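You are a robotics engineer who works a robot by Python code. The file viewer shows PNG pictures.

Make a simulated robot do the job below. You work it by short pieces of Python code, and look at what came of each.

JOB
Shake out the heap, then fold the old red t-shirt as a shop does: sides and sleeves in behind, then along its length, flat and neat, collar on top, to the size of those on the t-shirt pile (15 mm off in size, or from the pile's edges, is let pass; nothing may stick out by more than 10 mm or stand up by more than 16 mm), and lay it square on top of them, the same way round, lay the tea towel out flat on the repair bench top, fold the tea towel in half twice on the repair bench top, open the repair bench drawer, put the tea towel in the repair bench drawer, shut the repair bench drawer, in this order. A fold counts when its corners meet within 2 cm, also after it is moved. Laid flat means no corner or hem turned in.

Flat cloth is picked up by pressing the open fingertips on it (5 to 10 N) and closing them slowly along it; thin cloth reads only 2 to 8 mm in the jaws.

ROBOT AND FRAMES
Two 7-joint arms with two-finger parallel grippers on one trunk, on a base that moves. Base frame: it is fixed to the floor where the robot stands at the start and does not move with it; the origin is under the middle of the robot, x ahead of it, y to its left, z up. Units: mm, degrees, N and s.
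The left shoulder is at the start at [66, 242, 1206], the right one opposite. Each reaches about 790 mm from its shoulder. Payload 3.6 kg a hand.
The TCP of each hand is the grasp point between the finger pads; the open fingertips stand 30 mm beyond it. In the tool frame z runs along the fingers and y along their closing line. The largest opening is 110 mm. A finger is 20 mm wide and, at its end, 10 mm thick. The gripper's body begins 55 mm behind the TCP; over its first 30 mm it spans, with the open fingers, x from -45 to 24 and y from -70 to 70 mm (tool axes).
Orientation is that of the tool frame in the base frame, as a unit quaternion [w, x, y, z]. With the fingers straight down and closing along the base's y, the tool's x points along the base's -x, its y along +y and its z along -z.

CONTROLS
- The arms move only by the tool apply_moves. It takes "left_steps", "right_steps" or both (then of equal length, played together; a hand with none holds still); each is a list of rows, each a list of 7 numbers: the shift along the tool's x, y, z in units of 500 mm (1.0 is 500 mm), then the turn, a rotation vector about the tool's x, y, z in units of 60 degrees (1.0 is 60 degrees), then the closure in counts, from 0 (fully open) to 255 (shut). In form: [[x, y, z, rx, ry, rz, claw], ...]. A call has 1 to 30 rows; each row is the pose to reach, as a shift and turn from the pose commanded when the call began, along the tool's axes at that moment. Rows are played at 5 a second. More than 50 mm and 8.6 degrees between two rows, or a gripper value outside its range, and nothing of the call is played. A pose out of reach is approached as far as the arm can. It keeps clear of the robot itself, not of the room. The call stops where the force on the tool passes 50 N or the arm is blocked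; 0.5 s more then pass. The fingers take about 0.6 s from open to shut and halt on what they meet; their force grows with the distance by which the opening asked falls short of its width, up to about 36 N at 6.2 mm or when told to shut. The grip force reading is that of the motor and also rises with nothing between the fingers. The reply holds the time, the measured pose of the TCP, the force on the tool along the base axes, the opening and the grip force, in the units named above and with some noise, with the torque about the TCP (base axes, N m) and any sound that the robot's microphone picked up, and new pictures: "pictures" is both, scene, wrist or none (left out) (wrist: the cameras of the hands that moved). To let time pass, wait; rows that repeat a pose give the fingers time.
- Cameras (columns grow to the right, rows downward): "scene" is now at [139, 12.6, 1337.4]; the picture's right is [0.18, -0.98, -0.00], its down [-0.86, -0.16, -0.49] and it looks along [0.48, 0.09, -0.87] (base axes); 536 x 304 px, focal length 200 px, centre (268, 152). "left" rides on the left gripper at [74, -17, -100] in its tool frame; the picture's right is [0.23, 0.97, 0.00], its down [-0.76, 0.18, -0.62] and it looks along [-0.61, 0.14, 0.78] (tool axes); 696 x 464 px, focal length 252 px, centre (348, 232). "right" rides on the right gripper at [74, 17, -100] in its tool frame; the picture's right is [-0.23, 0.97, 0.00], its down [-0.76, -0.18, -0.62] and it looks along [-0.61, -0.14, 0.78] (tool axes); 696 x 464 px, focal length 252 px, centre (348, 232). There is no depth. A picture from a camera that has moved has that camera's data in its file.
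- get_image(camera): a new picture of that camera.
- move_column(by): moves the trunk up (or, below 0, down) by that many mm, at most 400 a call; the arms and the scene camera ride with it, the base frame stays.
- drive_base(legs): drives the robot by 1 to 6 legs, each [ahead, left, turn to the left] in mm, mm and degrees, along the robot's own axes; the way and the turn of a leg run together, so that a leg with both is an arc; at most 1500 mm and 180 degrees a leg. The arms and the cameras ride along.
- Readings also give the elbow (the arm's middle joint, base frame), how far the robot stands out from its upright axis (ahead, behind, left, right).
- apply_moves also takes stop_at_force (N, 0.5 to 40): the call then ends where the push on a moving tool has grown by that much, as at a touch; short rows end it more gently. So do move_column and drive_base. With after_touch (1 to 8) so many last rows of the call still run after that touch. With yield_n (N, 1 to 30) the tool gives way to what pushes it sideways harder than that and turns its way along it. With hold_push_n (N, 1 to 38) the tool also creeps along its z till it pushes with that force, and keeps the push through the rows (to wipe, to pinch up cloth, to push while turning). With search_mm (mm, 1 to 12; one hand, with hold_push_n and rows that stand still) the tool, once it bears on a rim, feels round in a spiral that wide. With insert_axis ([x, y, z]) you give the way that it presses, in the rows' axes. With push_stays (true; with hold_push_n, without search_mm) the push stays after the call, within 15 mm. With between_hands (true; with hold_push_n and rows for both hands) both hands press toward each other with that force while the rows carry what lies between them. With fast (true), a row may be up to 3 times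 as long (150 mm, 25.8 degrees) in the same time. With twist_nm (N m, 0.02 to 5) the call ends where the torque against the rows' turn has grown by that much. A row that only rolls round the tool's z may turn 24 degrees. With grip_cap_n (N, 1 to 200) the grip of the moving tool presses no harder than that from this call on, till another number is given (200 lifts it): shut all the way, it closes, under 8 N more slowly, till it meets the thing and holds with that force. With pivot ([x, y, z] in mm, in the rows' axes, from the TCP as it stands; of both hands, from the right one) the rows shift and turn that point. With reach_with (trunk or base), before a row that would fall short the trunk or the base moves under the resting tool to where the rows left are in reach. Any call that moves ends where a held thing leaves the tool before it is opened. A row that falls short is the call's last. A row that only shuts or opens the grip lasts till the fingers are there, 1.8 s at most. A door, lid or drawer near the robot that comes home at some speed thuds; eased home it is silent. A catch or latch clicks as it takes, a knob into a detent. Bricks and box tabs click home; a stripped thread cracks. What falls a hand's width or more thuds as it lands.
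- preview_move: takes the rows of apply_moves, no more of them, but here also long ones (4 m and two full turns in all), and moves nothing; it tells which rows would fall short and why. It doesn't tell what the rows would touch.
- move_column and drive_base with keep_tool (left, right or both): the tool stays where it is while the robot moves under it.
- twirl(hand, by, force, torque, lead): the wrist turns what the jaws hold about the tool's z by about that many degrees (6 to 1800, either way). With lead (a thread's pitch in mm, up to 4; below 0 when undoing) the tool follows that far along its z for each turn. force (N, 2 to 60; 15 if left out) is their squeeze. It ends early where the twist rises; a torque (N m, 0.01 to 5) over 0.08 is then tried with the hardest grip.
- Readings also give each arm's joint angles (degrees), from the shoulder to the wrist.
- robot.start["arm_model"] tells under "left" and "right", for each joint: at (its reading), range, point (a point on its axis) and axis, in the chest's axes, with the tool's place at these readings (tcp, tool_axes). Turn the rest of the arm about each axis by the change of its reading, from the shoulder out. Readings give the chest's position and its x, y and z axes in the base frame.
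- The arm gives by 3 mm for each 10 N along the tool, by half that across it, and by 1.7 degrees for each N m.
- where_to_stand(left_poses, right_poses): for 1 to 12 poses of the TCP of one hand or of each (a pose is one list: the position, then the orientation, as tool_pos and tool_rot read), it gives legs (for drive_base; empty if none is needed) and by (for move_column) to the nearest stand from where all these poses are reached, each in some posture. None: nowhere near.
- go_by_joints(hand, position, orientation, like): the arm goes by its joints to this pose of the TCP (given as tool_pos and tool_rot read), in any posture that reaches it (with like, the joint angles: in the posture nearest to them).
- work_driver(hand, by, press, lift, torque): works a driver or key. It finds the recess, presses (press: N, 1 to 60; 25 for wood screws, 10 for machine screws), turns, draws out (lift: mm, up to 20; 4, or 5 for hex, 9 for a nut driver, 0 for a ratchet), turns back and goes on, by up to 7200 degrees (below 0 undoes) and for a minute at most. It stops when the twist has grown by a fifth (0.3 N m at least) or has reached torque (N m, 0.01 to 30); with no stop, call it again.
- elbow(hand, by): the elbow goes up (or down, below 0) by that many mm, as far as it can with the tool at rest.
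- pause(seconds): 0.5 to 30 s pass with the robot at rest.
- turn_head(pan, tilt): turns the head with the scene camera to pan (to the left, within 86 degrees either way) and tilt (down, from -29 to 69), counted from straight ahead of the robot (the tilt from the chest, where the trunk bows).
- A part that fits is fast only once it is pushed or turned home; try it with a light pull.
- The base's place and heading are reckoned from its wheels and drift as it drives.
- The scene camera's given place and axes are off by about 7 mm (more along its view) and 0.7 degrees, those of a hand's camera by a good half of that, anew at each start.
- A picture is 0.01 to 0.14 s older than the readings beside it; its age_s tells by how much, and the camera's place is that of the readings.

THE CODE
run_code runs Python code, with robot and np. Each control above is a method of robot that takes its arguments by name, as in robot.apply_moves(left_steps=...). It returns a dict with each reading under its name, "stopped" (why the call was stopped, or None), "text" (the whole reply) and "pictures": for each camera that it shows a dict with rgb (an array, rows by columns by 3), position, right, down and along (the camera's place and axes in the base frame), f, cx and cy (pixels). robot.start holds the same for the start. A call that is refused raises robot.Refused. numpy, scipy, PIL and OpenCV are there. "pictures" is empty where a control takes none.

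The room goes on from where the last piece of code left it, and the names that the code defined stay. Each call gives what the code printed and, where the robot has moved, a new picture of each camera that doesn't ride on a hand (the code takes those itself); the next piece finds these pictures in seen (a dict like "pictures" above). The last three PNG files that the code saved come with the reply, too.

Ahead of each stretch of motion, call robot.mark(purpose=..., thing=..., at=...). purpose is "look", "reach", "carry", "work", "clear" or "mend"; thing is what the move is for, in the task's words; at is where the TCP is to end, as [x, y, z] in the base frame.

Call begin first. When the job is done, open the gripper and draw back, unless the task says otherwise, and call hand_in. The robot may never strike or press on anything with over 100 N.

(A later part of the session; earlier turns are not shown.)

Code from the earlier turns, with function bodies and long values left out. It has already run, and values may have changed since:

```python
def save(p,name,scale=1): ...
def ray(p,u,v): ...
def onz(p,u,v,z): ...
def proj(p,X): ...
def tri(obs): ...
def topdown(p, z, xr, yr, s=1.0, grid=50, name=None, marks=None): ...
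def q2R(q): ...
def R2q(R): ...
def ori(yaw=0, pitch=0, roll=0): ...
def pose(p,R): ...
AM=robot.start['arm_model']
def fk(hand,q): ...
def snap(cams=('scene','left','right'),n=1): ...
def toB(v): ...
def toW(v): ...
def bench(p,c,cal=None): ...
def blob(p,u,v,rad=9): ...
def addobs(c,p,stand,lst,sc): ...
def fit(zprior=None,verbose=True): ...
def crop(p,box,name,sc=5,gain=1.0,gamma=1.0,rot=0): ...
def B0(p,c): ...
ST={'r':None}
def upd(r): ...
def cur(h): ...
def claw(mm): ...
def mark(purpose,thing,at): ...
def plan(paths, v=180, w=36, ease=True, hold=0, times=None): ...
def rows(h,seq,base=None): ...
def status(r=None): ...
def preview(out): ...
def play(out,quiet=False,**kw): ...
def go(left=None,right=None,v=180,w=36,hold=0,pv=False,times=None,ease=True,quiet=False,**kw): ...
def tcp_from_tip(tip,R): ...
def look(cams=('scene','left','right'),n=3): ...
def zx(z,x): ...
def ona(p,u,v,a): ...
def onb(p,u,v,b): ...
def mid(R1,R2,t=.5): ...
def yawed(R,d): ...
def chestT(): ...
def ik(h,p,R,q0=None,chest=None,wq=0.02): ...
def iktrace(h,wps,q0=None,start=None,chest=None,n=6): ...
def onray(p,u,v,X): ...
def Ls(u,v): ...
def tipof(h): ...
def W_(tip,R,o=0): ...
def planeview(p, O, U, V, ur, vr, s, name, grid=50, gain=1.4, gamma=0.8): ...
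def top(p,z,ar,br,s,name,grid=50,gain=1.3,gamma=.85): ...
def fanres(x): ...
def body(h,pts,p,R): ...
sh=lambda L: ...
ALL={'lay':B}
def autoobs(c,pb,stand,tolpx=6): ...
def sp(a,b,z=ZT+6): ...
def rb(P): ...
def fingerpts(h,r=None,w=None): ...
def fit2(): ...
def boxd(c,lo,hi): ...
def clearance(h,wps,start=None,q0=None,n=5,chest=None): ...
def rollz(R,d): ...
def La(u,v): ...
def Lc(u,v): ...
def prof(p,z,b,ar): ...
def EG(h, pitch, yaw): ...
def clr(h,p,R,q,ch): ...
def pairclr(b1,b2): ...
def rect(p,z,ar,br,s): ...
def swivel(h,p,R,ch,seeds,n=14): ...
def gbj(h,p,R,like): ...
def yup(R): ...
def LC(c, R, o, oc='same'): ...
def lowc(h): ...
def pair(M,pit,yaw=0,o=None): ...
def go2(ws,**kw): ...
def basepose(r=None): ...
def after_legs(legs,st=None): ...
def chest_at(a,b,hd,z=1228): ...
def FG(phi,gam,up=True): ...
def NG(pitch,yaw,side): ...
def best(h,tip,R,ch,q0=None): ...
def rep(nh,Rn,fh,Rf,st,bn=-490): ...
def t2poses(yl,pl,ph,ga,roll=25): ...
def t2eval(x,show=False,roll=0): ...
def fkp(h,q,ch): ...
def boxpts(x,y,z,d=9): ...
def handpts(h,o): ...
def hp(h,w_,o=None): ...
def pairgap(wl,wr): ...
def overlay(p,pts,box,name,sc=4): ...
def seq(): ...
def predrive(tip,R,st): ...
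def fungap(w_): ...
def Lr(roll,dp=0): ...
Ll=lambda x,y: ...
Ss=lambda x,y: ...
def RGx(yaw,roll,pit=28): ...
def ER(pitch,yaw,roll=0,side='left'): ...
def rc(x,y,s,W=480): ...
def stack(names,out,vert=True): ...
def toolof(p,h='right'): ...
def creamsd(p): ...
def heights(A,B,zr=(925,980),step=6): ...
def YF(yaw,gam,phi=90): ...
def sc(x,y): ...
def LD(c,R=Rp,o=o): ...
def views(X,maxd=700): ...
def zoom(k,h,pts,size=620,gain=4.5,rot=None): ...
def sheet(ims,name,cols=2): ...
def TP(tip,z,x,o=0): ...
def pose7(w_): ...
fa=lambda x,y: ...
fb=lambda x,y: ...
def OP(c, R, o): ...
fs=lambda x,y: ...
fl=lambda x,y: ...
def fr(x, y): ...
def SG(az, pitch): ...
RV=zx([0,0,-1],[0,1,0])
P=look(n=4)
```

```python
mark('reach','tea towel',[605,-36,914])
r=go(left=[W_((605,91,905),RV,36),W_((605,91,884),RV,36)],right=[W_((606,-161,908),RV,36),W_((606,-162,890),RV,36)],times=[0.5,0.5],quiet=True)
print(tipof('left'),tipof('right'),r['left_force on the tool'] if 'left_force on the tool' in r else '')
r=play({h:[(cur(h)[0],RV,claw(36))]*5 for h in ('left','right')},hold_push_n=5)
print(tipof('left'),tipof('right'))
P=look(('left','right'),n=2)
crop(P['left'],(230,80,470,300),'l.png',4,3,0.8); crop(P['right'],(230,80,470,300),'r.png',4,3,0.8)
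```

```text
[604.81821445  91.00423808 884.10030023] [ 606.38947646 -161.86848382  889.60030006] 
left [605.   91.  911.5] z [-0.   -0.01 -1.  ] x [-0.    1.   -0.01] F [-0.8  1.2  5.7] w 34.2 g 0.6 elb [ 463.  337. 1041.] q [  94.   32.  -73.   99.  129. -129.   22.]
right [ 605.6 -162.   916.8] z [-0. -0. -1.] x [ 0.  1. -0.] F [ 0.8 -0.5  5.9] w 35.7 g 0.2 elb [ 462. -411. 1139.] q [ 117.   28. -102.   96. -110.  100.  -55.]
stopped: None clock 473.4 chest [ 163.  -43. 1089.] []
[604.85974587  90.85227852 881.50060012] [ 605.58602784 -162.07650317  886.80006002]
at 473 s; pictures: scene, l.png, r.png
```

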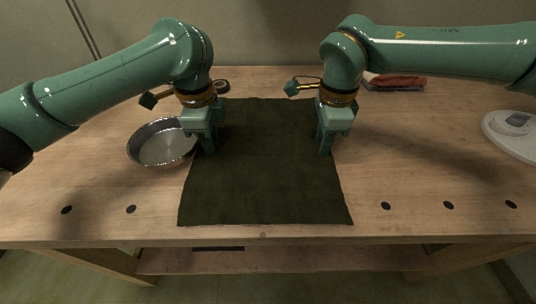

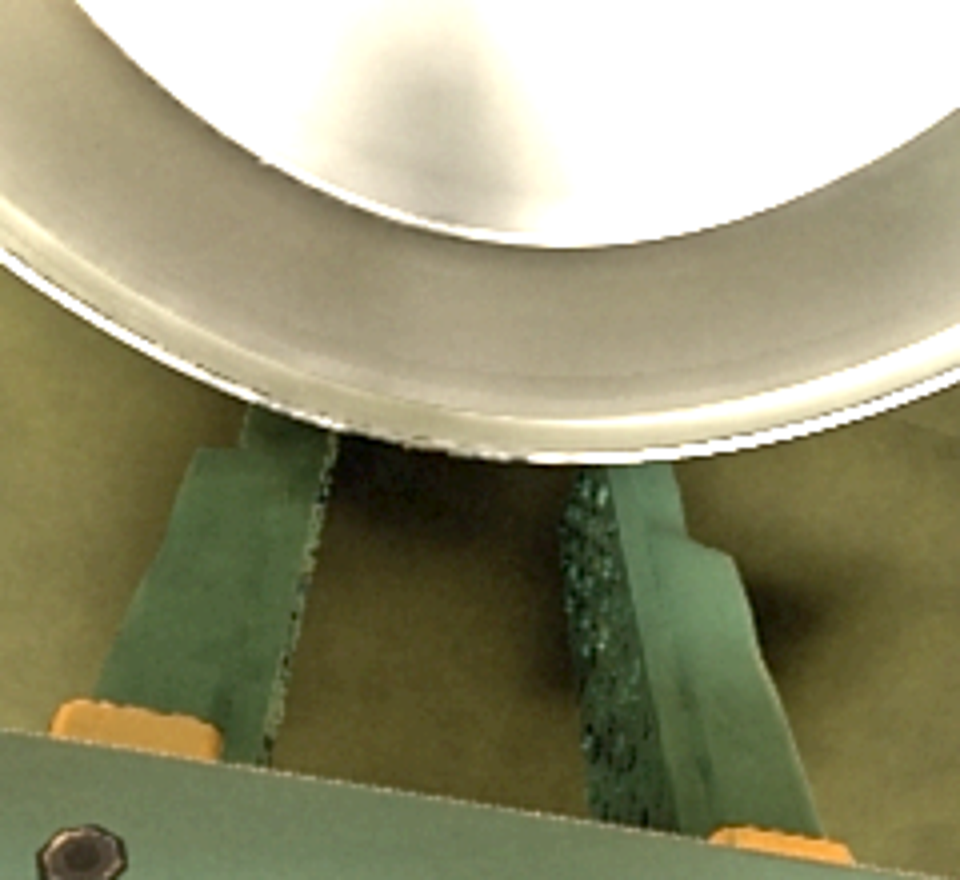

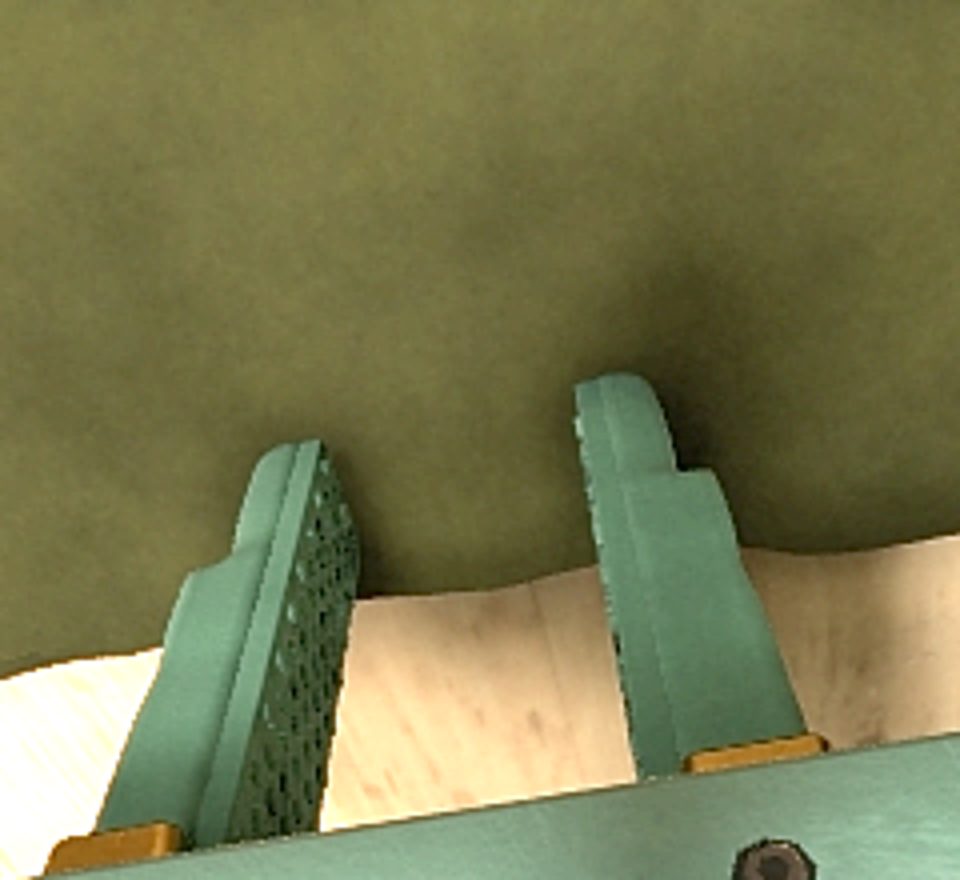

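```python
mark('work','tea towel',[605,-36,914])
cl=[claw(o) for o in (30,24,18,12,6)]+[255,255,255]
r=play({h:[(cur(h)[0],cur(h)[1],c) for c in cl] for h in ('left','right')},hold_push_n=4)
print(tipof('left'),tipof('right'))
P=look(n=3)
top(P['scene'],884,(330,850),(-280,200),2.0,'t.png',50,2.6,0.8)
crop(P['left'],(180,60,520,300),'l.png',3,3,0.8); crop(P['right'],(180,60,520,300),'r.png',3,3,0.8)
```

```text
left [605.1  90.8 911.6] z [-0.01 -0.   -1.  ] x [-0.  1. -0.] F [-1.3  1.2  3.9] w 2.0 g 35.7 elb [ 464.  335. 1043.] q [  94.   32.  -73.   99.  130. -129.   22.]
right [ 605.5 -161.9  916.8] z [ 0. -0. -1.] x [-0.  1. -0.] F [-0.3  0.   3.1] w 2.2 g 36.0 elb [ 462. -412. 1139.] q [ 117.   28. -102.   97. -111.   99.  -55.]
stopped: None clock 476.8 chest [ 163.  -43. 1089.] []
[604.91318695  90.76318535 881.60078016] [ 605.62977877 -161.93030393  886.80012003]
at 477 s; pictures: scene, t.png, l.png, r.png
```

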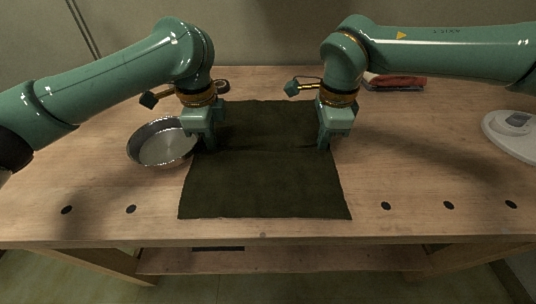

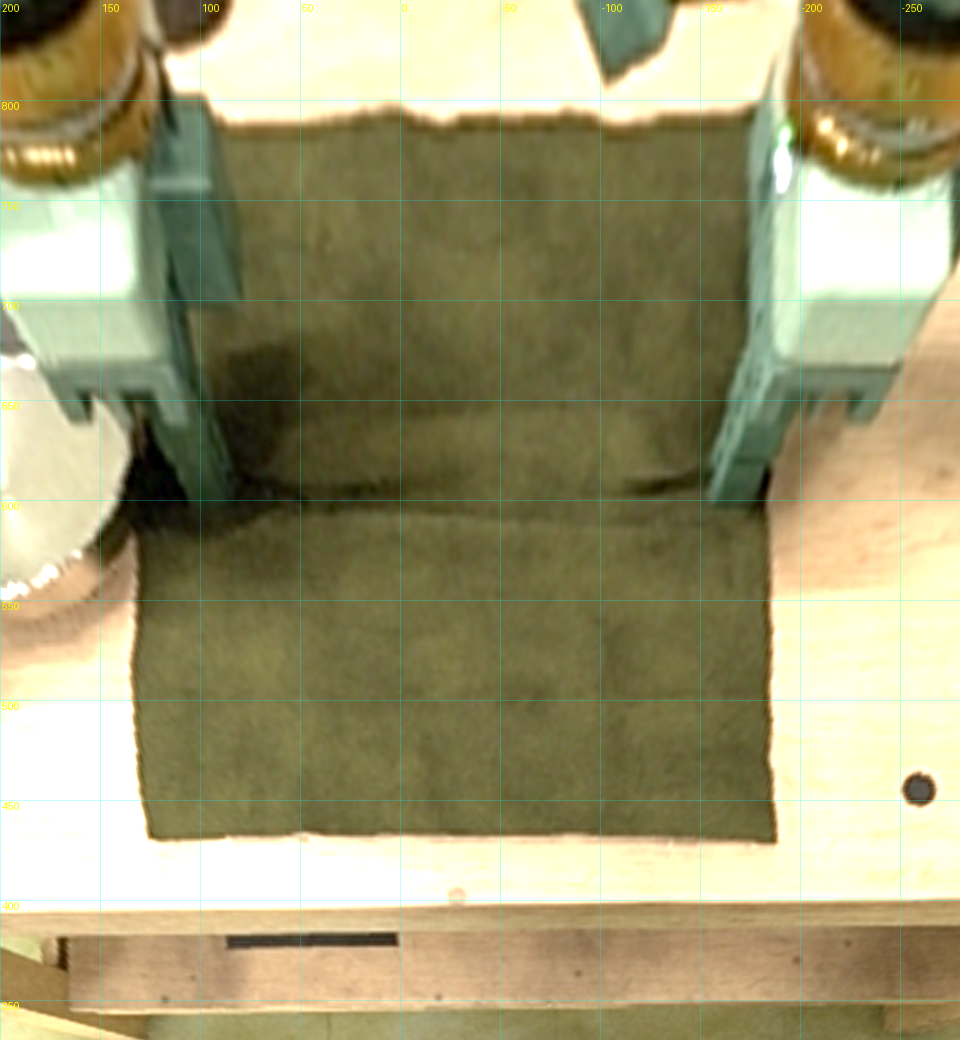

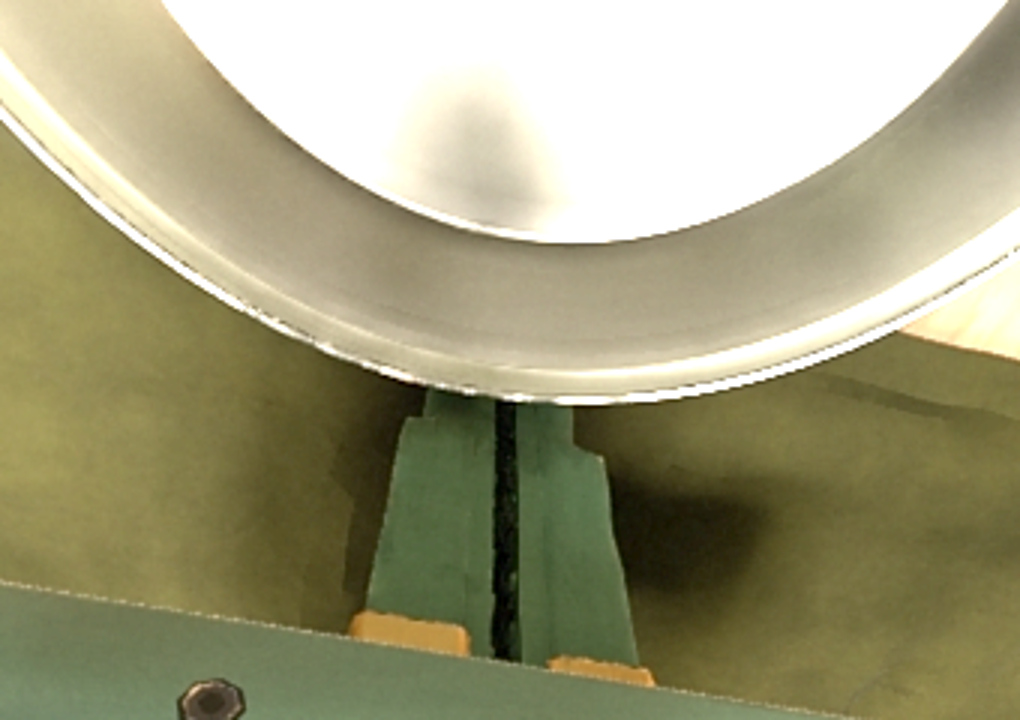

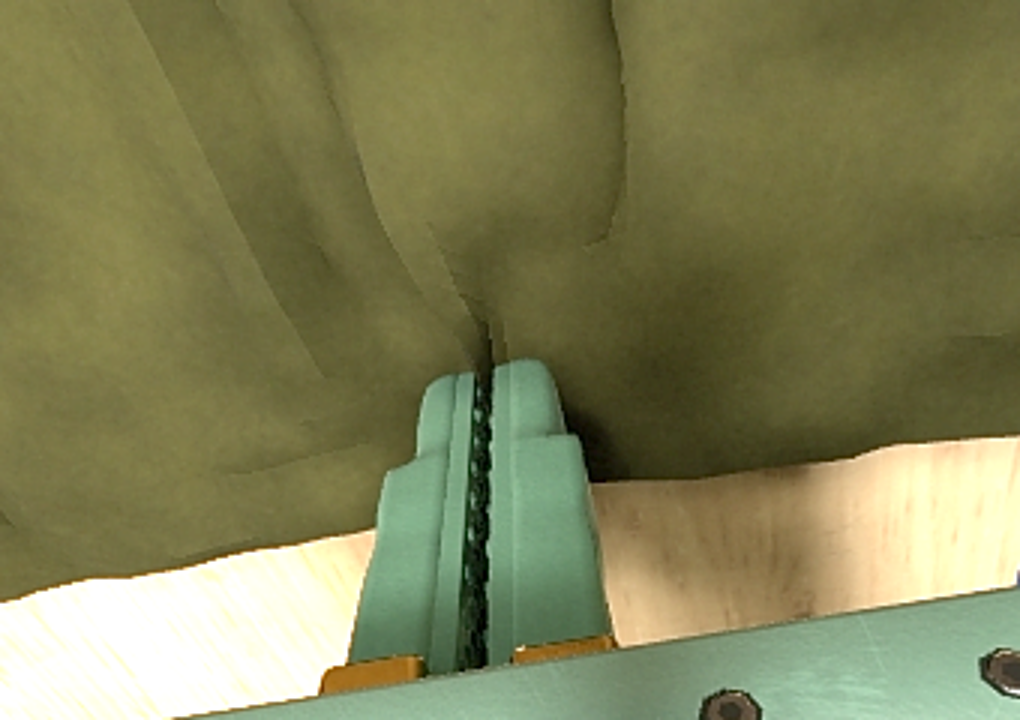

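```python
def Rl(t): return zx([np.sin(np.radians(t)),0,-np.cos(np.radians(t))],[0,1,0])
for lean in (0,-10,-20):
  for aa in (375,395):
    wl=[W_((603,84,915),RV),W_((560,78,1040),RV),W_((480,78,1080),Rl(lean/2)),W_((aa,78,1075),Rl(lean)),W_((aa,78,1030),Rl(lean)),W_((470,78,945),Rl(lean/2)),W_((590,78,892),RV)]
    wr=[W_((604,-169,920),RV),W_((561,-175,1045),RV),W_((481,-175,1085),Rl(lean/2)),W_((aa+1,-175,1080),Rl(lean)),W_((aa+1,-175,1035),Rl(lean)),W_((471,-175,950),Rl(lean/2)),W_((591,-175,897),RV)]
    ok=go(left=wl,right=wr,v=170,pv=True); print(lean,aa,ok['text'][:500])
```

```text
rows 20
PREVIEW left hand would fall short: row 8, 9, 10, 11 (row 8: joint 5 at its end (1 is at the shoulder); short by 25.0 mm and 0.0 degrees; another posture of the arm reaches the last pose; with reach_with the robot looks for a place from which the rows are in reach)
0 375 left hand would fall short: row 8, 9, 10, 11 (row 8: joint 5 at its end (1 is at the shoulder); short by 25.0 mm and 0.0 degrees; another posture of the arm reaches the last pose; with reach_with the robot looks for a place from which the rows are in reach)
rows 19
PREVIEW left hand would fall short: row 8, 9, 10, 11 (row 8: joint 5 at its end (1 is at the shoulder); short by 25.0 mm and 1.0 degrees; another posture of the arm reaches the last pose; with reach_with the robot looks for a place from which the rows are in reach)
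0 395 left hand would fall short: row 8, 9, 10, 11 (row 8: joint 5 at its end (1 is at the shoulder); short by 25.0 mm and 1.0 degrees; another posture of the arm reaches the last pose; with reach_with the robot looks for a place from which the rows are in reach)
rows 20
PREVIEW left hand would fall short: row 7, 8, 9, 10, 11, 12 (row 7: joint 5 at its end (1 is at the shoulder); short by 15.0 mm and 1.0 degrees; another posture of the arm reaches the last pose; with reach_with the robot looks for a place from which the rows are in reach)
-10 375 left hand would fall short: row 7, 8, 9, 10, 11, 12 (row 7: joint 5 at its end (1 is at the shoulder); short by 15.0 mm and 1.0 degrees; another posture of the arm reaches the last pose; with reach_with the robot looks for a place from which the rows are in reach)
rows 19
PREVIEW left hand would fall short: row 7, 8, 9, 10, 11, 12 (row 7: joint 5 at its end (1 is at the shoulder); short by 15.0 mm and 1.0 degrees; another posture of the arm reaches the last pose; with reach_with the robot looks for a place from which the rows are in reach)
-10 395 left hand would fall short: row 7, 8, 9, 10, 11, 12 (row 7: joint 5 at its end (1 is at the shoulder); short by 15.0 mm and 1.0 degrees; another posture of the arm reaches the last pose; with reach_with the robot looks for a place from which the rows are in reach)
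rows 19
PREVIEW left hand would fall short: row 7, 8, 9, 10, 11, 12, 13 (row 7: joint 5 at its end (1 is at the shoulder); short by 38.0 mm and 4.0 degrees; another posture of the arm reaches the last pose; with reach_with the robot looks for a place from which the rows are in reach)
-20 375 left hand would fall short: row 7, 8, 9, 10, 11, 12, 13 (row 7: joint 5 at its end (1 is at the shoulder); short by 38.0 mm and 4.0 degrees; another posture of the arm reaches the last pose; with reach_with the robot looks for a place from which the rows are in reach)
rows 18
PREVIEW left hand would fall short: row 7, 8, 9, 10, 11, 12 (row 7: joint 5 at its end (1 is at the shoulder); short by 38.0 mm and 4.0 degrees; another posture of the arm reaches the last pose; with reach_with the robot looks for a place from which the rows are in reach)
-20 395 left hand would fall short: row 7, 8, 9, 10, 11, 12 (row 7: joint 5 at its end (1 is at the shoulder); short by 38.0 mm and 4.0 degrees; another posture of the arm reaches the last pose; with reach_with the robot looks for a place from which the rows are in reach)
at 477 s; pictures: scene
```

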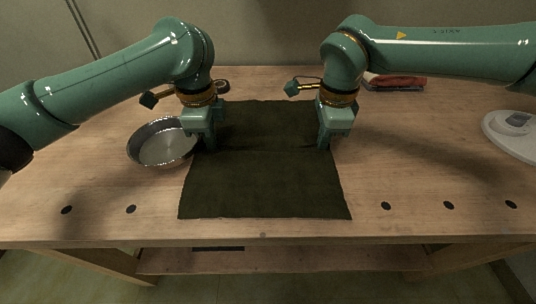

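```python
print(np.array(AM['left']['range']).round().tolist(),np.array(AM['right']['range']).round().tolist())
print([k for k in ST['r'] if k not in('text','pictures')])
print(ST['r']['text'][:1800])
a0,b0,h0=basepose()
for zt in (1200,1240):
    ch=chest_at(a0,b0,h0,zt); print('trunk',zt)
    for h,bb,dz in (('left',78,0),('right',-175,5)):
        q=None
        for aa,zz in ((603,915+zt-1089),(500,1080),(380,1075),(380,1030),(470,945),(590,892)):
            p=tcp_from_tip((aa,bb,zz+dz),RV); q,e,pts=ik(h,p,RV,q,ch); print(h,aa,zz,q.round(),round(e,1),pts[3].round())
```

```text
[[-66.0, 170.0], [-23.0, 147.0], [-147.0, 147.0], [2.0, 144.0], [-164.0, 164.0], [-164.0, 164.0], [-172.0, 172.0]] [[-66.0, 170.0], [-23.0, 147.0], [-147.0, 147.0], [2.0, 144.0], [-164.0, 164.0], [-164.0, 164.0], [-172.0, 172.0]]
['stopped', 'clock', 'left_tool_pos', 'left_tool_rot', 'left_force', 'left_mean force', 'left_wrist_torque', 'left_gripper_width', 'left_gripper_force', 'left_joint angles', 'left_elbow', 'right_tool_pos', 'right_tool_rot', 'right_force', 'right_mean force', 'right_wrist_torque', 'right_gripper_width', 'right_gripper_force', 'right_joint angles', 'right_elbow', "left joints allow a turn about the tool's z of", "right joints allow a turn about the tool's z of", 'trunk travel left (down, up)', 'robot x, y, heading', 'stands out', 'chest position', 'chest axes', 'head pan, tilt']
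clock: 476.8
left_tool_pos: [588.1, 169.0, 911.6]
left_tool_rot: [-0.002, 0.659, 0.752, -0.003]
left_force: [-1.4, 1.0, 3.9]
left_mean force: [-0.78, 0.78, 3.89]
left_wrist_torque: [-0.06, -0.06, 0.0]
left_gripper_width: 2.0
left_gripper_force: 35.7
left_joint angles: [94.2, 31.5, -73.1, 98.6, 129.7, -129.0, 22.0]
left_elbow: [416.0, 393.0, 1043.0]
right_tool_pos: [621.5, -81.5, 916.8]
right_tool_rot: [0.001, 0.659, 0.752, 0.001]
right_force: [-0.3, 0.0, 3.1]
right_mean force: [0.04, 0.17, 4.01]
right_wrist_torque: [-0.05, 0.01, -0.01]
right_gripper_width: 2.2
right_gripper_force: 36.0
right_joint angles: [116.6, 28.5, -102.1, 96.6, -110.6, 99.3, -54.6]
right_elbow: [512.0, -347.9, 1139.0]
left joints allow a turn about the tool's z of: [210.0, -200.0]
right joints allow a turn about the tool's z of: [250.0, -120.0]
trunk travel left (down, up): [-201.0, 562.0]
robot x, y, heading: [82.2, -28.5, 6.7]
stands out: [590.0, 310.0, 450.0, 440.0]
chest position: [167.2, -21.5, 1088.8]
chest axes: [[0.9613, 0.1182, -0.2491], [-0.122, 0.9925, -0.0001], [0.2472, 0.0304, 0.9685]]
head pan, tilt: [0.0, 50.0]
trunk 1200
left 603 1026 [  93.   26.  -74.   88.  132. -130.   19.] 0.0 [ 443.  311. 1181.]
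left 500 1080 [ 105.   34.  -79.  112.  146. -127.   35.] 0.0 [ 423.  350. 1236.]
left 380 1075 [ 110.   37.  -79.  136.  149. -117.   51.] 0.0 [ 412.  363. 1258.]
left 380 1030 [ 102.   37.  -81.  139.  139. -116.   52.] 0.0 [ 417.  364. 1221.]
left 470 945 [  86.   37.  -83.  122.  121. -117.   34.] 0.0 [ 414.  361. 1144.]
left 590 892 [  79.   28.  -79.   90.  110. -113.    8.] 0.0 [ 427.  318. 1109.]
right 603 1026 [ 114.   27. -104.   87. -107.  102.  -64.] 0.0 [ 423. -401. 1272.]
right 500 1080 [ 122.   36.  -98.  111. -104.  107.  -51.] 0.0 [ 390. -443. 1303.]
right 380 1075 [ 122.   40.  -90.  136. -100.  106.  -29.] 0.0 [ 376. -464. 1301.]
right 380 1030 [ 116.   40.  -95.  139. -107.  101.  -25.] 0.0 [ 386. -464. 1277.]
right 470 945 [ 107.   37. -106.  121. -117.   93.  -35.] 0.0 [ 405. -450. 1232.]
right 590 892 [ 100.   27. -107.   90. -114.   87.  -54.] 0.0 [ 432. -403. 1198.]
trunk 1240
left 603 1066 [  91.   25.  -74.   84.  131. -130.   16.] 0.0 [ 433.  304. 1221.]
left 500 1080 [  96.   34.  -78.  111.  138. -126.   33.] 0.0 [ 414.  349. 1244.]
left 380 1075 [ 100.   37.  -81.  136.  140. -118.   50.] 0.0 [ 404.  364. 1260.]
left 380 1030 [  92.   37.  -83.  137.  130. -117.   50.] 0.0 [ 404.  365. 1222.]
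left 470 945 [  77.   36.  -82.  117.  113. -115.   29.] 0.0 [ 396.  358. 1154.]
left 590 892 [  73.   25.  -78.   84.  104. -108.    2.] 0.0 [ 412.  306. 1127.]
right 603 1066 [ 112.   25. -105.   83. -106.  102.  -67.] 0.0 [ 414. -393. 1312.]
right 500 1080 [ 115.   35. -101.  111. -107.  103.  -49.] 0.0 [ 387. -441. 1322.]
right 380 1075 [ 115.   40.  -95.  136. -107.  102.  -28.] 0.0 [ 372. -464. 1318.]
right 380 1030 [ 109.   40. -100.  138. -114.   98.  -24.] 0.0 [ 381. -462. 1293.]
right 470 945 [ 100.   36. -108.  117. -121.   89.  -35.] 0.0 [ 398. -444. 1248.]
right 590 892 [  93.   25. -108.   83. -115.   84.  -56.] 0.0 [ 423. -391. 1212.]
at 477 s; pictures: none, as the robot has not moved
```

```python
mark('work','tea towel',[590,-48,1105])
r=go(left=[W_((604,86,895),RV),W_((590,78,922),RV)],right=[W_((605,-167,900),RV),W_((591,-175,927),RV)],v=90,quiet=True)
r=upd(robot.move_column(by=152)); status(); print(tipof('left'),tipof('right'))
P=look(n=1)
crop(P['scene'],(120,20,420,260),'s.png',4,2.4,0.8)
crop(P['left'],(0,0,696,464),'l.png',1.5,2,0.8); crop(P['right'],(0,0,696,464),'r.png',1.5,2,0.8)
```

```text
left [ 590.3   78.2 1100.6] z [ 0.  0. -1.] x [-0.  1.  0.] F [-0.6  0.5 -0.2] w 2.0 g 36.1 elb [ 422.  314. 1275.] q [ 103.   27.  -91.   87.  133. -113.    8.]
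right [ 592.4 -175.1 1105.9] z [-0.  0. -1.] x [0. 1. 0.] F [ 0.1  0.2 -0.5] w 2.2 g 36.4 elb [ 408. -399. 1321.] q [ 114.   26. -106.   86. -104.  100.  -65.]
stopped: None clock 480.4 chest [ 112.  -43. 1241.] []
[ 590.39544569   78.34355846 1070.60054011] [ 592.3704607  -175.07806194 1075.90006002]
at 481 s; pictures: scene, s.png, l.png, r.png
```

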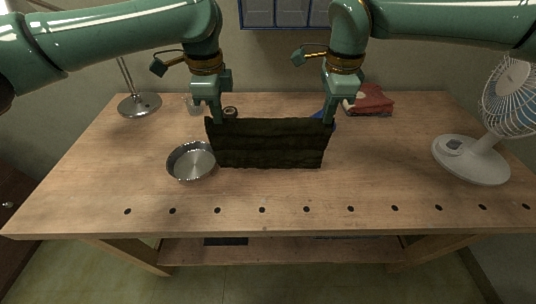

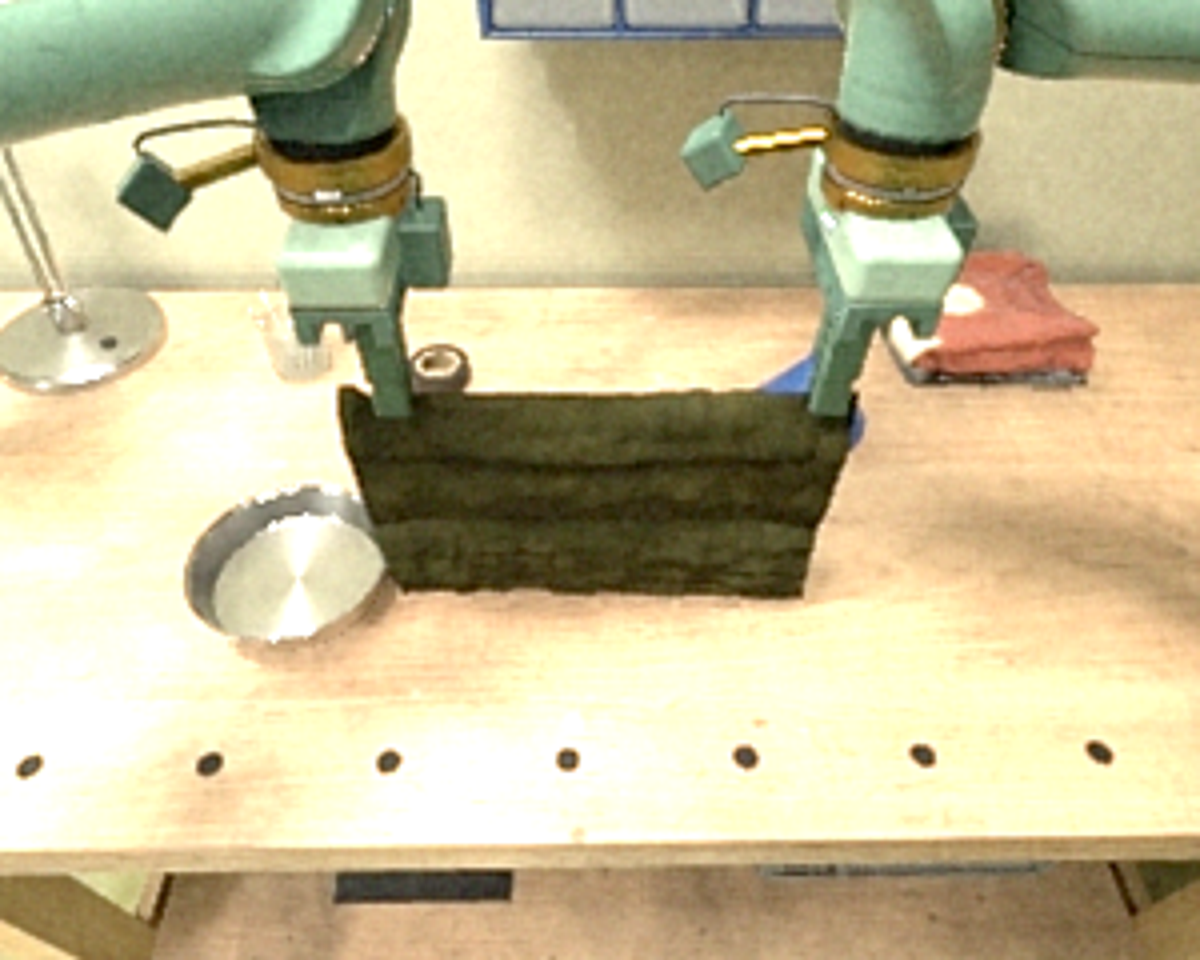

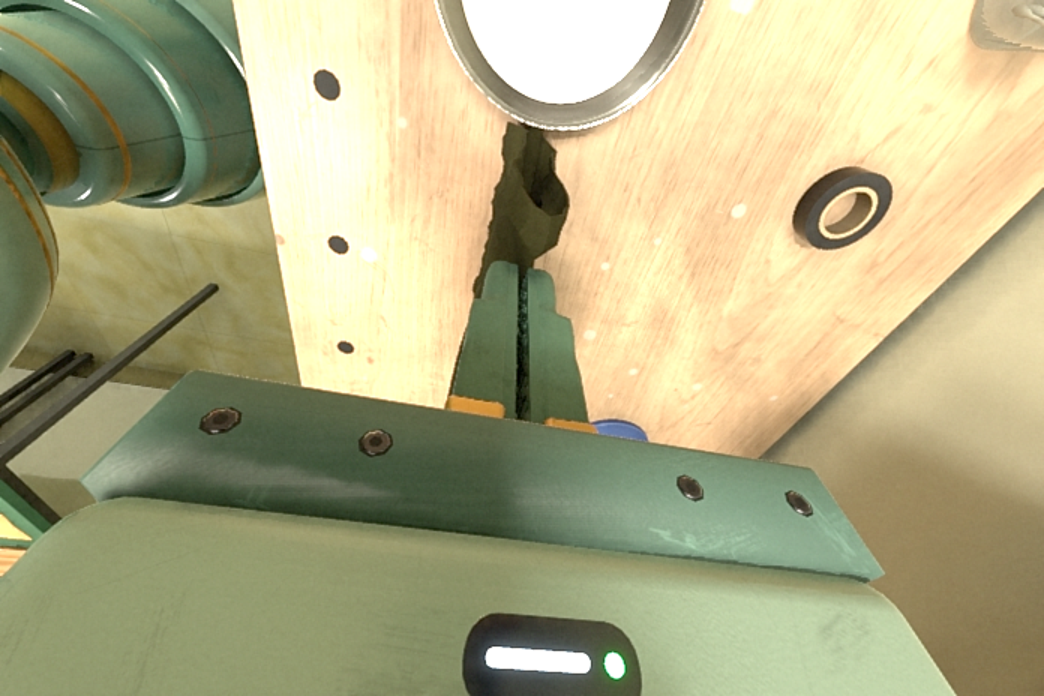

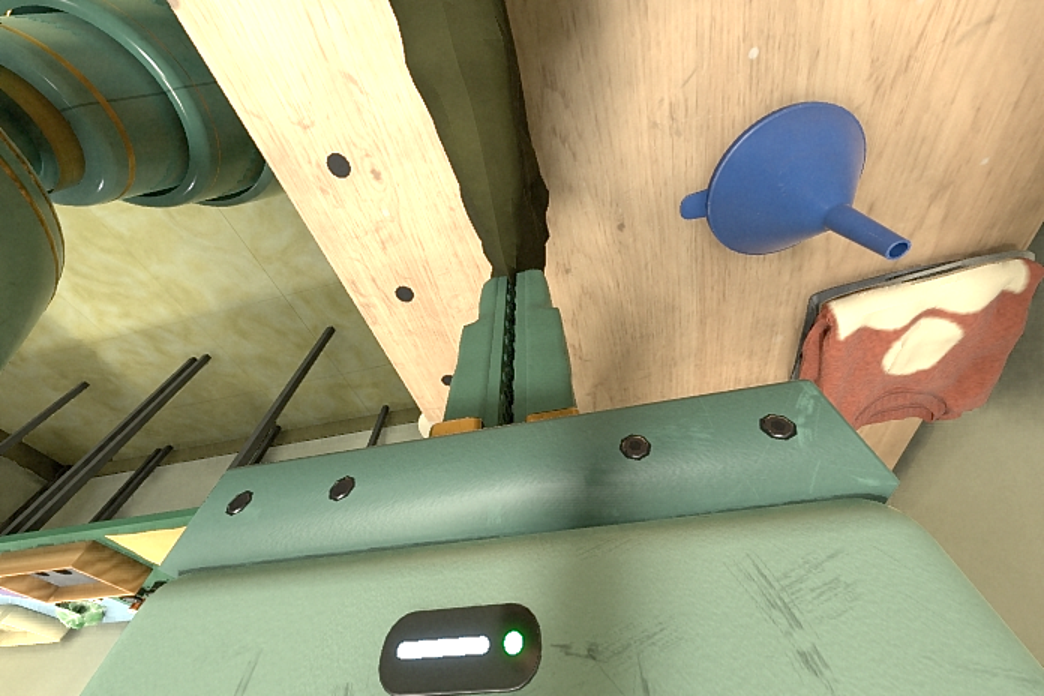

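```python
bl,br=74,-179.5
def pair(aa,zz,lean,o=0): return W_((aa,bl,zz),Rl(lean),o),W_((aa+2,br,zz+5),Rl(lean),o)
pts=[pair(490,1076,0),pair(380,1070,0),pair(380,1032,-3),pair(462,955,-14),pair(545,908,-22),pair(588,892,-25)]
wl=[p[0] for p in pts]; wr=[p[1] for p in pts]
T=[0.9,1.0,0.5,0.9,0.8,0.6]
ok=go(left=wl,right=wr,times=T,pv=True); print(ok['text'][:400])
clearance('left',wl); clearance('right',wr)
if 'every row is in reach' in ok['text']:
    mark('work','tea towel',[602,-53,922])
    r=go(left=wl,right=wr,times=T)
    P=look(n=3)
    top(P['scene'],884,(350,700),(-260,180),2.4,'t.png',50,2.6,0.8)
    crop(P['left'],(0,0,696,464),'l.png',1.5,2,0.8); crop(P['right'],(0,0,696,464),'r.png',1.5,2,0.8)
```

```text
rows 24
PREVIEW every row is in reach
every row is in reach
left [ 490.   74. 1106.] q [ 107.   35.  -93.  113.  135. -109.   23.] err 0.0 elb [ 403.  350. 1292.] fan/funnel/bench/other [621. 343. 267. 150.]
left [ 380.   74. 1100.] q [ 111.   37.  -94.  136.  135. -103.   40.] err 0.0 elb [ 391.  363. 1308.] fan/funnel/bench/other [622. 397. 266. 164.]
left [ 382.   74. 1062.] q [ 105.   37.  -96.  134.  129. -101.   38.] err 0.0 elb [ 398.  362. 1277.] fan/funnel/bench/other [629. 437. 226. 179.]
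left [469.  74. 984.] q [  91.   33.  -97.  106.  129. -104.   16.] err 0.0 elb [ 411.  341. 1212.] fan/funnel/bench/other [617. 335. 134.  72.]
left [556.  74. 936.] q [  85.   20.  -96.   70.  137. -112.   -4.] err 0.0 elb [ 431.  276. 1177.] fan/funnel/bench/other [616. 264.  74.  32.]
left [601.  74. 919.] q [  82.    8.  -94.   42.  140. -119.  -15.] err 0.0 elb [ 437.  212. 1164.] fan/funnel/bench/other [619. 241.  53.  23.]
right [ 492. -180. 1111.] q [ 116.   36. -103.  112. -106.  100.  -48.] err 0.0 elb [ 383. -446. 1327.] fan/funnel/bench/other [202. 207. 272. 216.]
right [ 382. -180. 1105.] q [ 116.   40.  -98.  136. -106.   99.  -28.] err 0.0 elb [ 369. -467. 1324.] fan/funnel/bench/other [197. 287. 271. 318.]
right [ 384. -180. 1067.] q [ 111.   40. -102.  135. -109.   96.  -27.] err 0.0 elb [ 378. -465. 1301.] fan/funnel/bench/other [182. 340. 231. 322.]
right [ 471. -180.  989.] q [ 101.   33. -109.  106. -105.   94.  -49.] err 0.0 elb [ 404. -433. 1254.] fan/funnel/bench/other [169. 207. 139. 244.]
right [ 558. -180.  941.] q [  94.   19. -112.   70.  -98.  101.  -76.] err 0.0 elb [ 431. -364. 1220.] fan/funnel/bench/other [173. 101.  79. 191.]
right [ 603. -180.  924.] q [  90.    7. -115.   42.  -96.  109.  -96.] err 0.0 elb [ 439. -300. 1195.] fan/funnel/bench/other [215.  62.  58. 146.]
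left [600.4  73.6 921. ] z [-0.43 -0.   -0.91] x [-0.  1. -0.] F [-0.7  0.3 -0.4] w 2.0 g 36.0 elb [ 438.  214. 1165.] q [  83.    9.  -95.   43.  141. -119.  -15.]
right [ 601.4 -179.5  926.1] z [-0.43  0.   -0.9 ] x [0. 1. 0.] F [-1.   0.5 -0.3] w 2.2 g 35.6 elb [ 439. -303. 1197.] q [  91.    8. -116.   43.  -95.  109.  -95.]
stopped: None clock 487.0 chest [ 112.  -43. 1239.] []
at 487 s; pictures: scene, t.png, l.png, r.png
```

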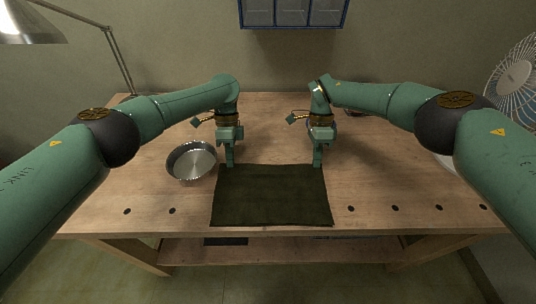

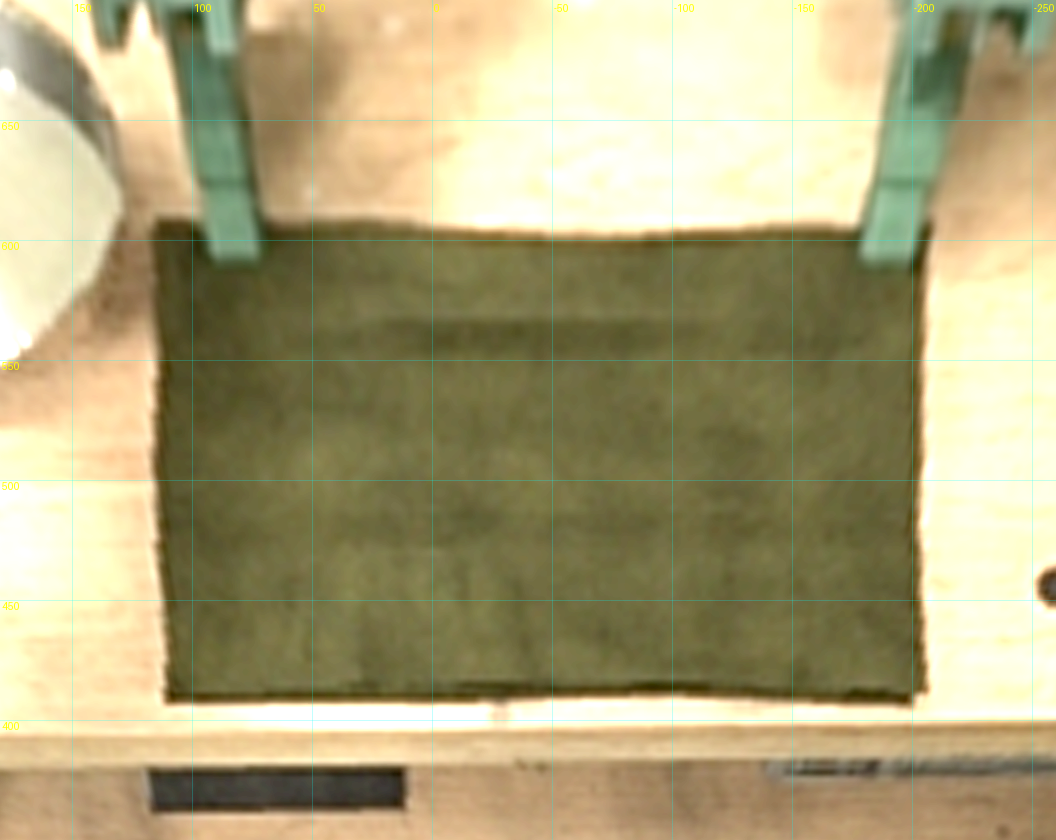

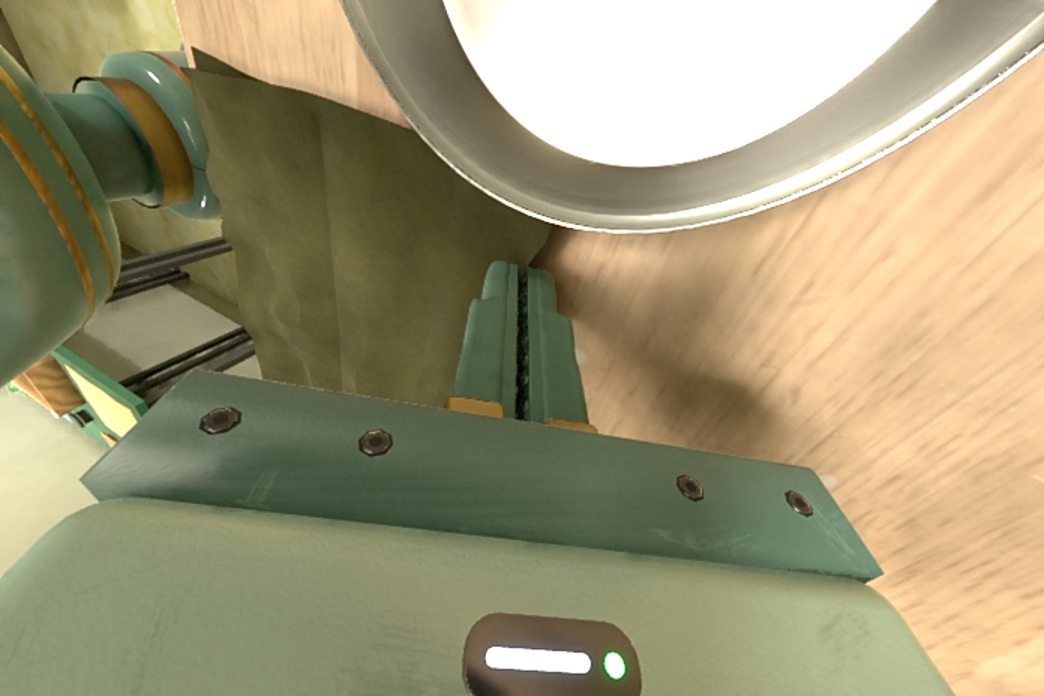

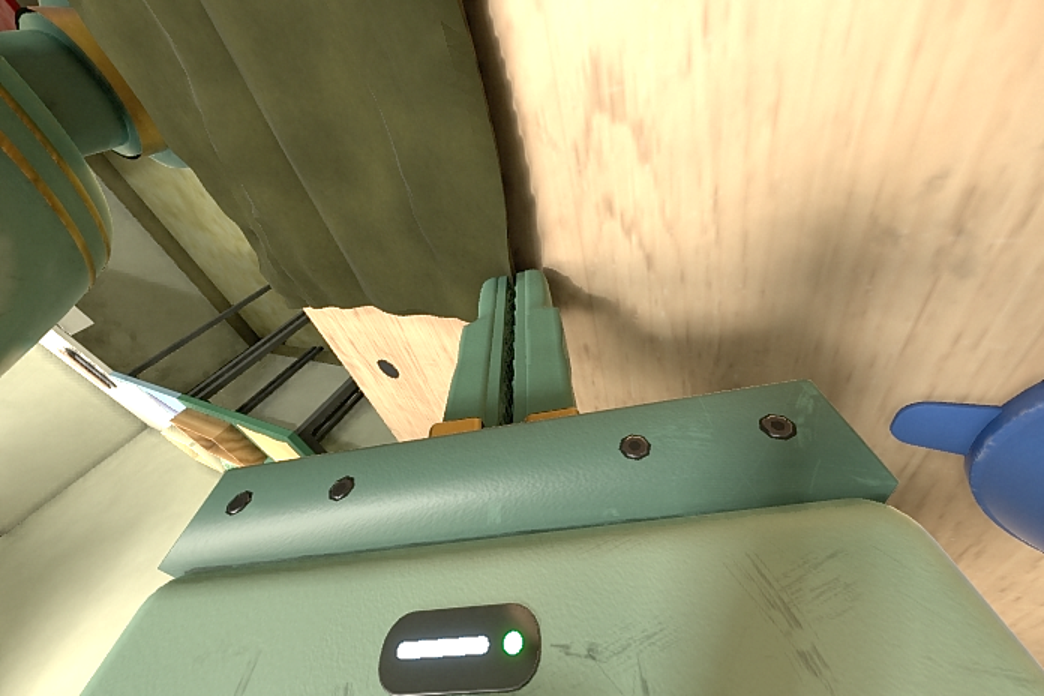

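```python
def RN(la=0,lb=0): return zx([np.tan(np.radians(la)),np.tan(np.radians(lb)),-1],[-1,0,0])
def RF(la=0,lb=0): return zx([np.tan(np.radians(la)),np.tan(np.radians(lb)),-1],[1,0,0])
rel_l=[W_((590,bl,893),Rl(-25),16),W_((606,bl,915),Rl(-25),18)]; rel_r=[W_((592,br,898),Rl(-25),16),W_((608,br,920),Rl(-25),18)]
for an,af,la in ((437,578,0),(437,578,4),(437,578,8)):
    wl=rel_l+[W_((520,50,960),mid(Rl(-25),RN(la),.5),30),W_((an,-46,930),RN(la),40),W_((an,-46,885),RN(la),40),W_((an,-46,1050),RN(la),0),W_((an,-130,1000),RN(la,8),0),W_((an,-225,895),RN(la,20),0)]
    wr=rel_r+[W_((600,-150,965),mid(Rl(-25),RF(-la),.5),30),W_((af,-44,935),RF(-la),40),W_((af,-44,890),RF(-la),40),W_((af,-44,1055),RF(-la),0),W_((af,-128,1005),RF(-la,8),0),W_((af,-223,900),RF(-la,20),0)]
    ok=go(left=wl,right=wr,v=240,w=41,pv=True,ease=False); print(an,af,la,ok['text'][:900])
```

```text
rows 33
PREVIEW left hand would fall short: row 29, 30 (row 29: joint 2 at its end (1 is at the shoulder); short by 34.0 mm and 3.0 degrees; no clear posture reaches the last pose from here; it does with the base 0.0 mm ahead and -100.0 to the left; it does with the tool turned by [-30.0, -4.0, 0.0] degrees about the base axes; with reach_with the robot looks for a place from which the rows are in reach)
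437 578 0 left hand would fall short: row 29, 30 (row 29: joint 2 at its end (1 is at the shoulder); short by 34.0 mm and 3.0 degrees; no clear posture reaches the last pose from here; it does with the base 0.0 mm ahead and -100.0 to the left; it does with the tool turned by [-30.0, -4.0, 0.0] degrees about the base axes; with reach_with the robot looks for a place from which the rows are in reach)
rows 33
PREVIEW left hand would fall short: row 29, 30 (row 29: joint 2 at its end (1 is at the shoulder); short by 31.0 mm and 3.0 degrees; no clear posture reaches the last pose from here; it does with the base 0.0 mm ahead and -100.0 to the left; it does with the tool turned by [-30.0, -3.0, -2.0] degrees about the base axes; with reach_with the robot looks for a place from which the rows are in reach)
437 578 4 left hand would fall short: row 29, 30 (row 29: joint 2 at its end (1 is at the shoulder); short by 31.0 mm and 3.0 degrees; no clear posture reaches the last pose from here; it does with the base 0.0 mm ahead and -100.0 to the left; it does with the tool turned by [-30.0, -3.0, -2.0] degrees about the base axes; with reach_with the robot looks for a place from which the rows are in reach)
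rows 34
PREVIEW left hand would fall short: row 29, 30 (row 29: joint 2 at its end (1 is at the shoulder); short by 31.0 mm and 3.0 degrees; no clear posture reaches the last pose from here; it does with the base 0.0 mm ahead and -100.0 to the left; it does with the tool turned by [-30.0, -3.0, -4.0] degrees about the base axes; with reach_with the robot looks for a place from which the rows are in reach)
437 578 8 left hand would fall short: row 29, 30 (row 29: joint 2 at its end (1 is at the shoulder); short by 31.0 mm and 3.0 degrees; no clear posture reaches the last pose from here; it does with the base 0.0 mm ahead and -100.0 to the left; it does with the tool turned by [-30.0, -3.0, -4.0] degrees about the base axes; with reach_with the robot looks for a place from which the rows are in reach)
at 487 s; pictures: scene
```

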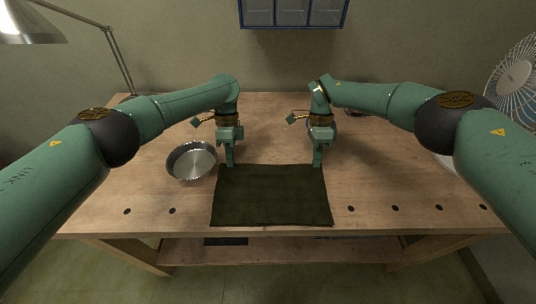

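```python
an,af=438,578
for be,ln in ((-150,20),(-165,15),(-150,12)):
    wl=[W_((an,-46,930),RN(3),40),W_((an,-46,885),RN(3),40),W_((an,be+180,1050),RN(3),0),W_((an,be+90,1000),RN(3,ln/2),0),W_((an,be,895),RN(3,ln),0),W_((an,be-15,925),RN(3,ln),0)]
    wr=[W_((af,-44,935),RF(-3),40),W_((af,-44,890),RF(-3),40),W_((af,be+182,1055),RF(-3),0),W_((af,be+92,1005),RF(-3,ln/2),0),W_((af,be+2,900),RF(-3,ln),0),W_((af,be-13,930),RF(-3,ln),0)]
    wl=[W_((520,50,960),mid(Rl(-25),RN(3),.5),30)]+wl; wr=[W_((600,-150,965),mid(Rl(-25),RF(-3),.5),30)]+wr
    out={'left':[(w_[0],w_[1],0) for w_ in wl],'right':[(w_[0],w_[1],0) for w_ in wr]}
    ok=preview(out); print(be,ln,ok['text'][:700])
    print([pairgap(a_,b_) for a_,b_ in zip(wl,wr)])
clearance('left',wl); clearance('right',wr);
```

```text
PREVIEW every row is in reach
-150 20 every row is in reach
[97.1, 59.3, 59.3, 59.3, 59.1, 58.7, 58.7]
PREVIEW every row is in reach
-165 15 every row is in reach
[97.1, 59.3, 59.3, 59.3, 59.2, 59.0, 59.0]
PREVIEW every row is in reach
-150 12 every row is in reach
[97.1, 59.3, 59.3, 59.3, 59.2, 59.1, 59.1]
left [526.  53. 989.] q [  97.   28. -102.   94.  130.  -92.   47.] err 0.0 elb [ 422.  319. 1235.] fan/funnel/bench/other [575. 257.  71.  34.]
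left [436. -46. 960.] q [ 104.    9. -114.  110.  109.  -78.  124.] err 0.0 elb [ 444.  218. 1268.] fan/funnel/bench/other [480. 296. 125.  85.]
left [436. -46. 915.] q [  98.    8. -117.  107.  102.  -76.  124.] err 0.0 elb [ 446.  212. 1235.] fan/funnel/bench/other [481. 280.  80. 116.]
left [ 436.   30. 1080.] q [ 121.   26. -109.  123.  127.  -86.  117.] err 0.0 elb [ 404.  307. 1350.] fan/funnel/bench/other [497. 298. 113. 123.]
left [ 436.  -63. 1030.] q [ 115.    3. -111.  106.  127.  -86.  123.] err 0.0 elb [ 432.  185. 1329.] fan/funnel/bench/other [450. 320. 189. 174.]
left [ 436. -156.  924.] q [  99.  -21. -118.   76.  125.  -89.  120.] err 0.0 elb [ 415.   63. 1239.] fan/funnel/bench/other [359. 246.  76. 208.]
left [ 436. -171.  954.] q [ 102.  -22. -116.   74.  129.  -92.  120.] err 0.0 elb [ 410.   54. 1256.] fan/funnel/bench/other [339. 248.  82. 237.]
right [ 607. -152.  994.] q [  98.   16. -107.   64.  -98.  100.  -32.] err 0.0 elb [ 436. -348. 1241.] fan/funnel/bench/other [225.  76.  76. 145.]
right [580. -44. 965.] q [  95.    4. -104.   70. -111.   92.   36.] err 0.0 elb [ 442. -284. 1223.] fan/funnel/bench/other [229. 126. 130. 129.]
right [580. -44. 920.] q [  90.    3. -106.   66. -113.   88.   36.] err 0.0 elb [ 439. -276. 1195.] fan/funnel/bench/other [279. 183.  85. 102.]
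right [ 580.   32. 1085.] q [ 106.   -9. -101.   54. -105.  106.   28.] err 0.0 elb [ 429. -208. 1287.] fan/funnel/bench/other [294. 204. 118. 110.]
right [ 580.  -61. 1035.] q [ 100.   12.  -99.   78. -108.   95.   35.] err 0.0 elb [ 439. -326. 1255.] fan/funnel/bench/other [247. 201. 194. 155.]
right [ 580. -154.  929.] q [  87.   28.  -99.   84. -109.   80.   30.] err 0.0 elb [ 412. -410. 1189.] fan/funnel/bench/other [171. 100.  81. 177.]
right [ 580. -169.  959.] q [  91.   31.  -99.   87. -108.   83.   29.] err 0.0 elb [ 407. -425. 1206.] fan/funnel/bench/other [163. 100.  87. 201.]
at 487 s; pictures: scene
```

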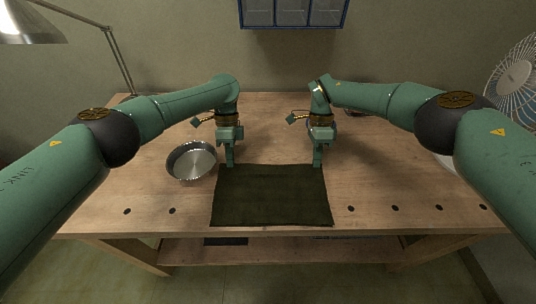

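```python
mark('clear','tea towel',[620,-53,945])
rel_l=[W_((590,bl,892.5),Rl(-25),8),W_((592,bl,893.5),Rl(-25),16),W_((608,bl,914),Rl(-25),18)]; rel_r=[W_((592,br,897.5),Rl(-25),8),W_((594,br,898.5),Rl(-25),16),W_((610,br,919),Rl(-25),18)]
r=go(left=rel_l,right=rel_r,times=[0.4,0.4,0.6],quiet=True)
P0=look(n=2)
wl=[W_((545,55,955),mid(Rl(-25),RN(2),.4),30),W_((an,-45,932),RN(2),42)]
wr=[W_((604,-150,955),mid(Rl(-25),RF(-2),.4),30),W_((af,-43,937),RF(-2),42)]
ok=go(left=wl,right=wr,v=180,w=40,pv=True); print(ok['text'][:300])
if 'every row is in reach' in ok['text']:
    mark('reach','tea towel',[508,-44,964])
    r=go(left=wl,right=wr,v=180,w=40)
    P=look(n=4); ALL['fold1']=P; ALL['fold1a']=P0
    top(P0['scene'],884,(350,700),(-260,180),2.4,'t.png',50,2.6,0.8)
    top(P['left'],886,(380,640),(-240,150),3,'l.png',20,3.5,0.8)
    top(P['right'],891,(380,640),(-240,150),3,'r.png',20,3,0.8)
```

```text
rows 13
PREVIEW every row is in reach
every row is in reach
left [436.5 -44.9 962.4] z [ 0.03  0.   -1.  ] x [-1.   -0.   -0.03] F [-0.5  0.7 -0.3] w 41.2 g 0.0 elb [ 443.  216. 1276.] q [ 105.    8. -115.  110.  110.  -77.  122.]
right [578.7 -42.5 965.8] z [-0.03 -0.01 -1.  ] x [ 1.    0.   -0.03] F [-0.2  0.3 -0.1] w 42.3 g 0.1 elb [ 442. -282. 1229.] q [  96.    4. -106.   71. -110.   91.   38.]
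stopped: None clock 491.9 chest [ 111.  -43. 1240.] []
at 492 s; pictures: scene, t.png, l.png, r.png
```

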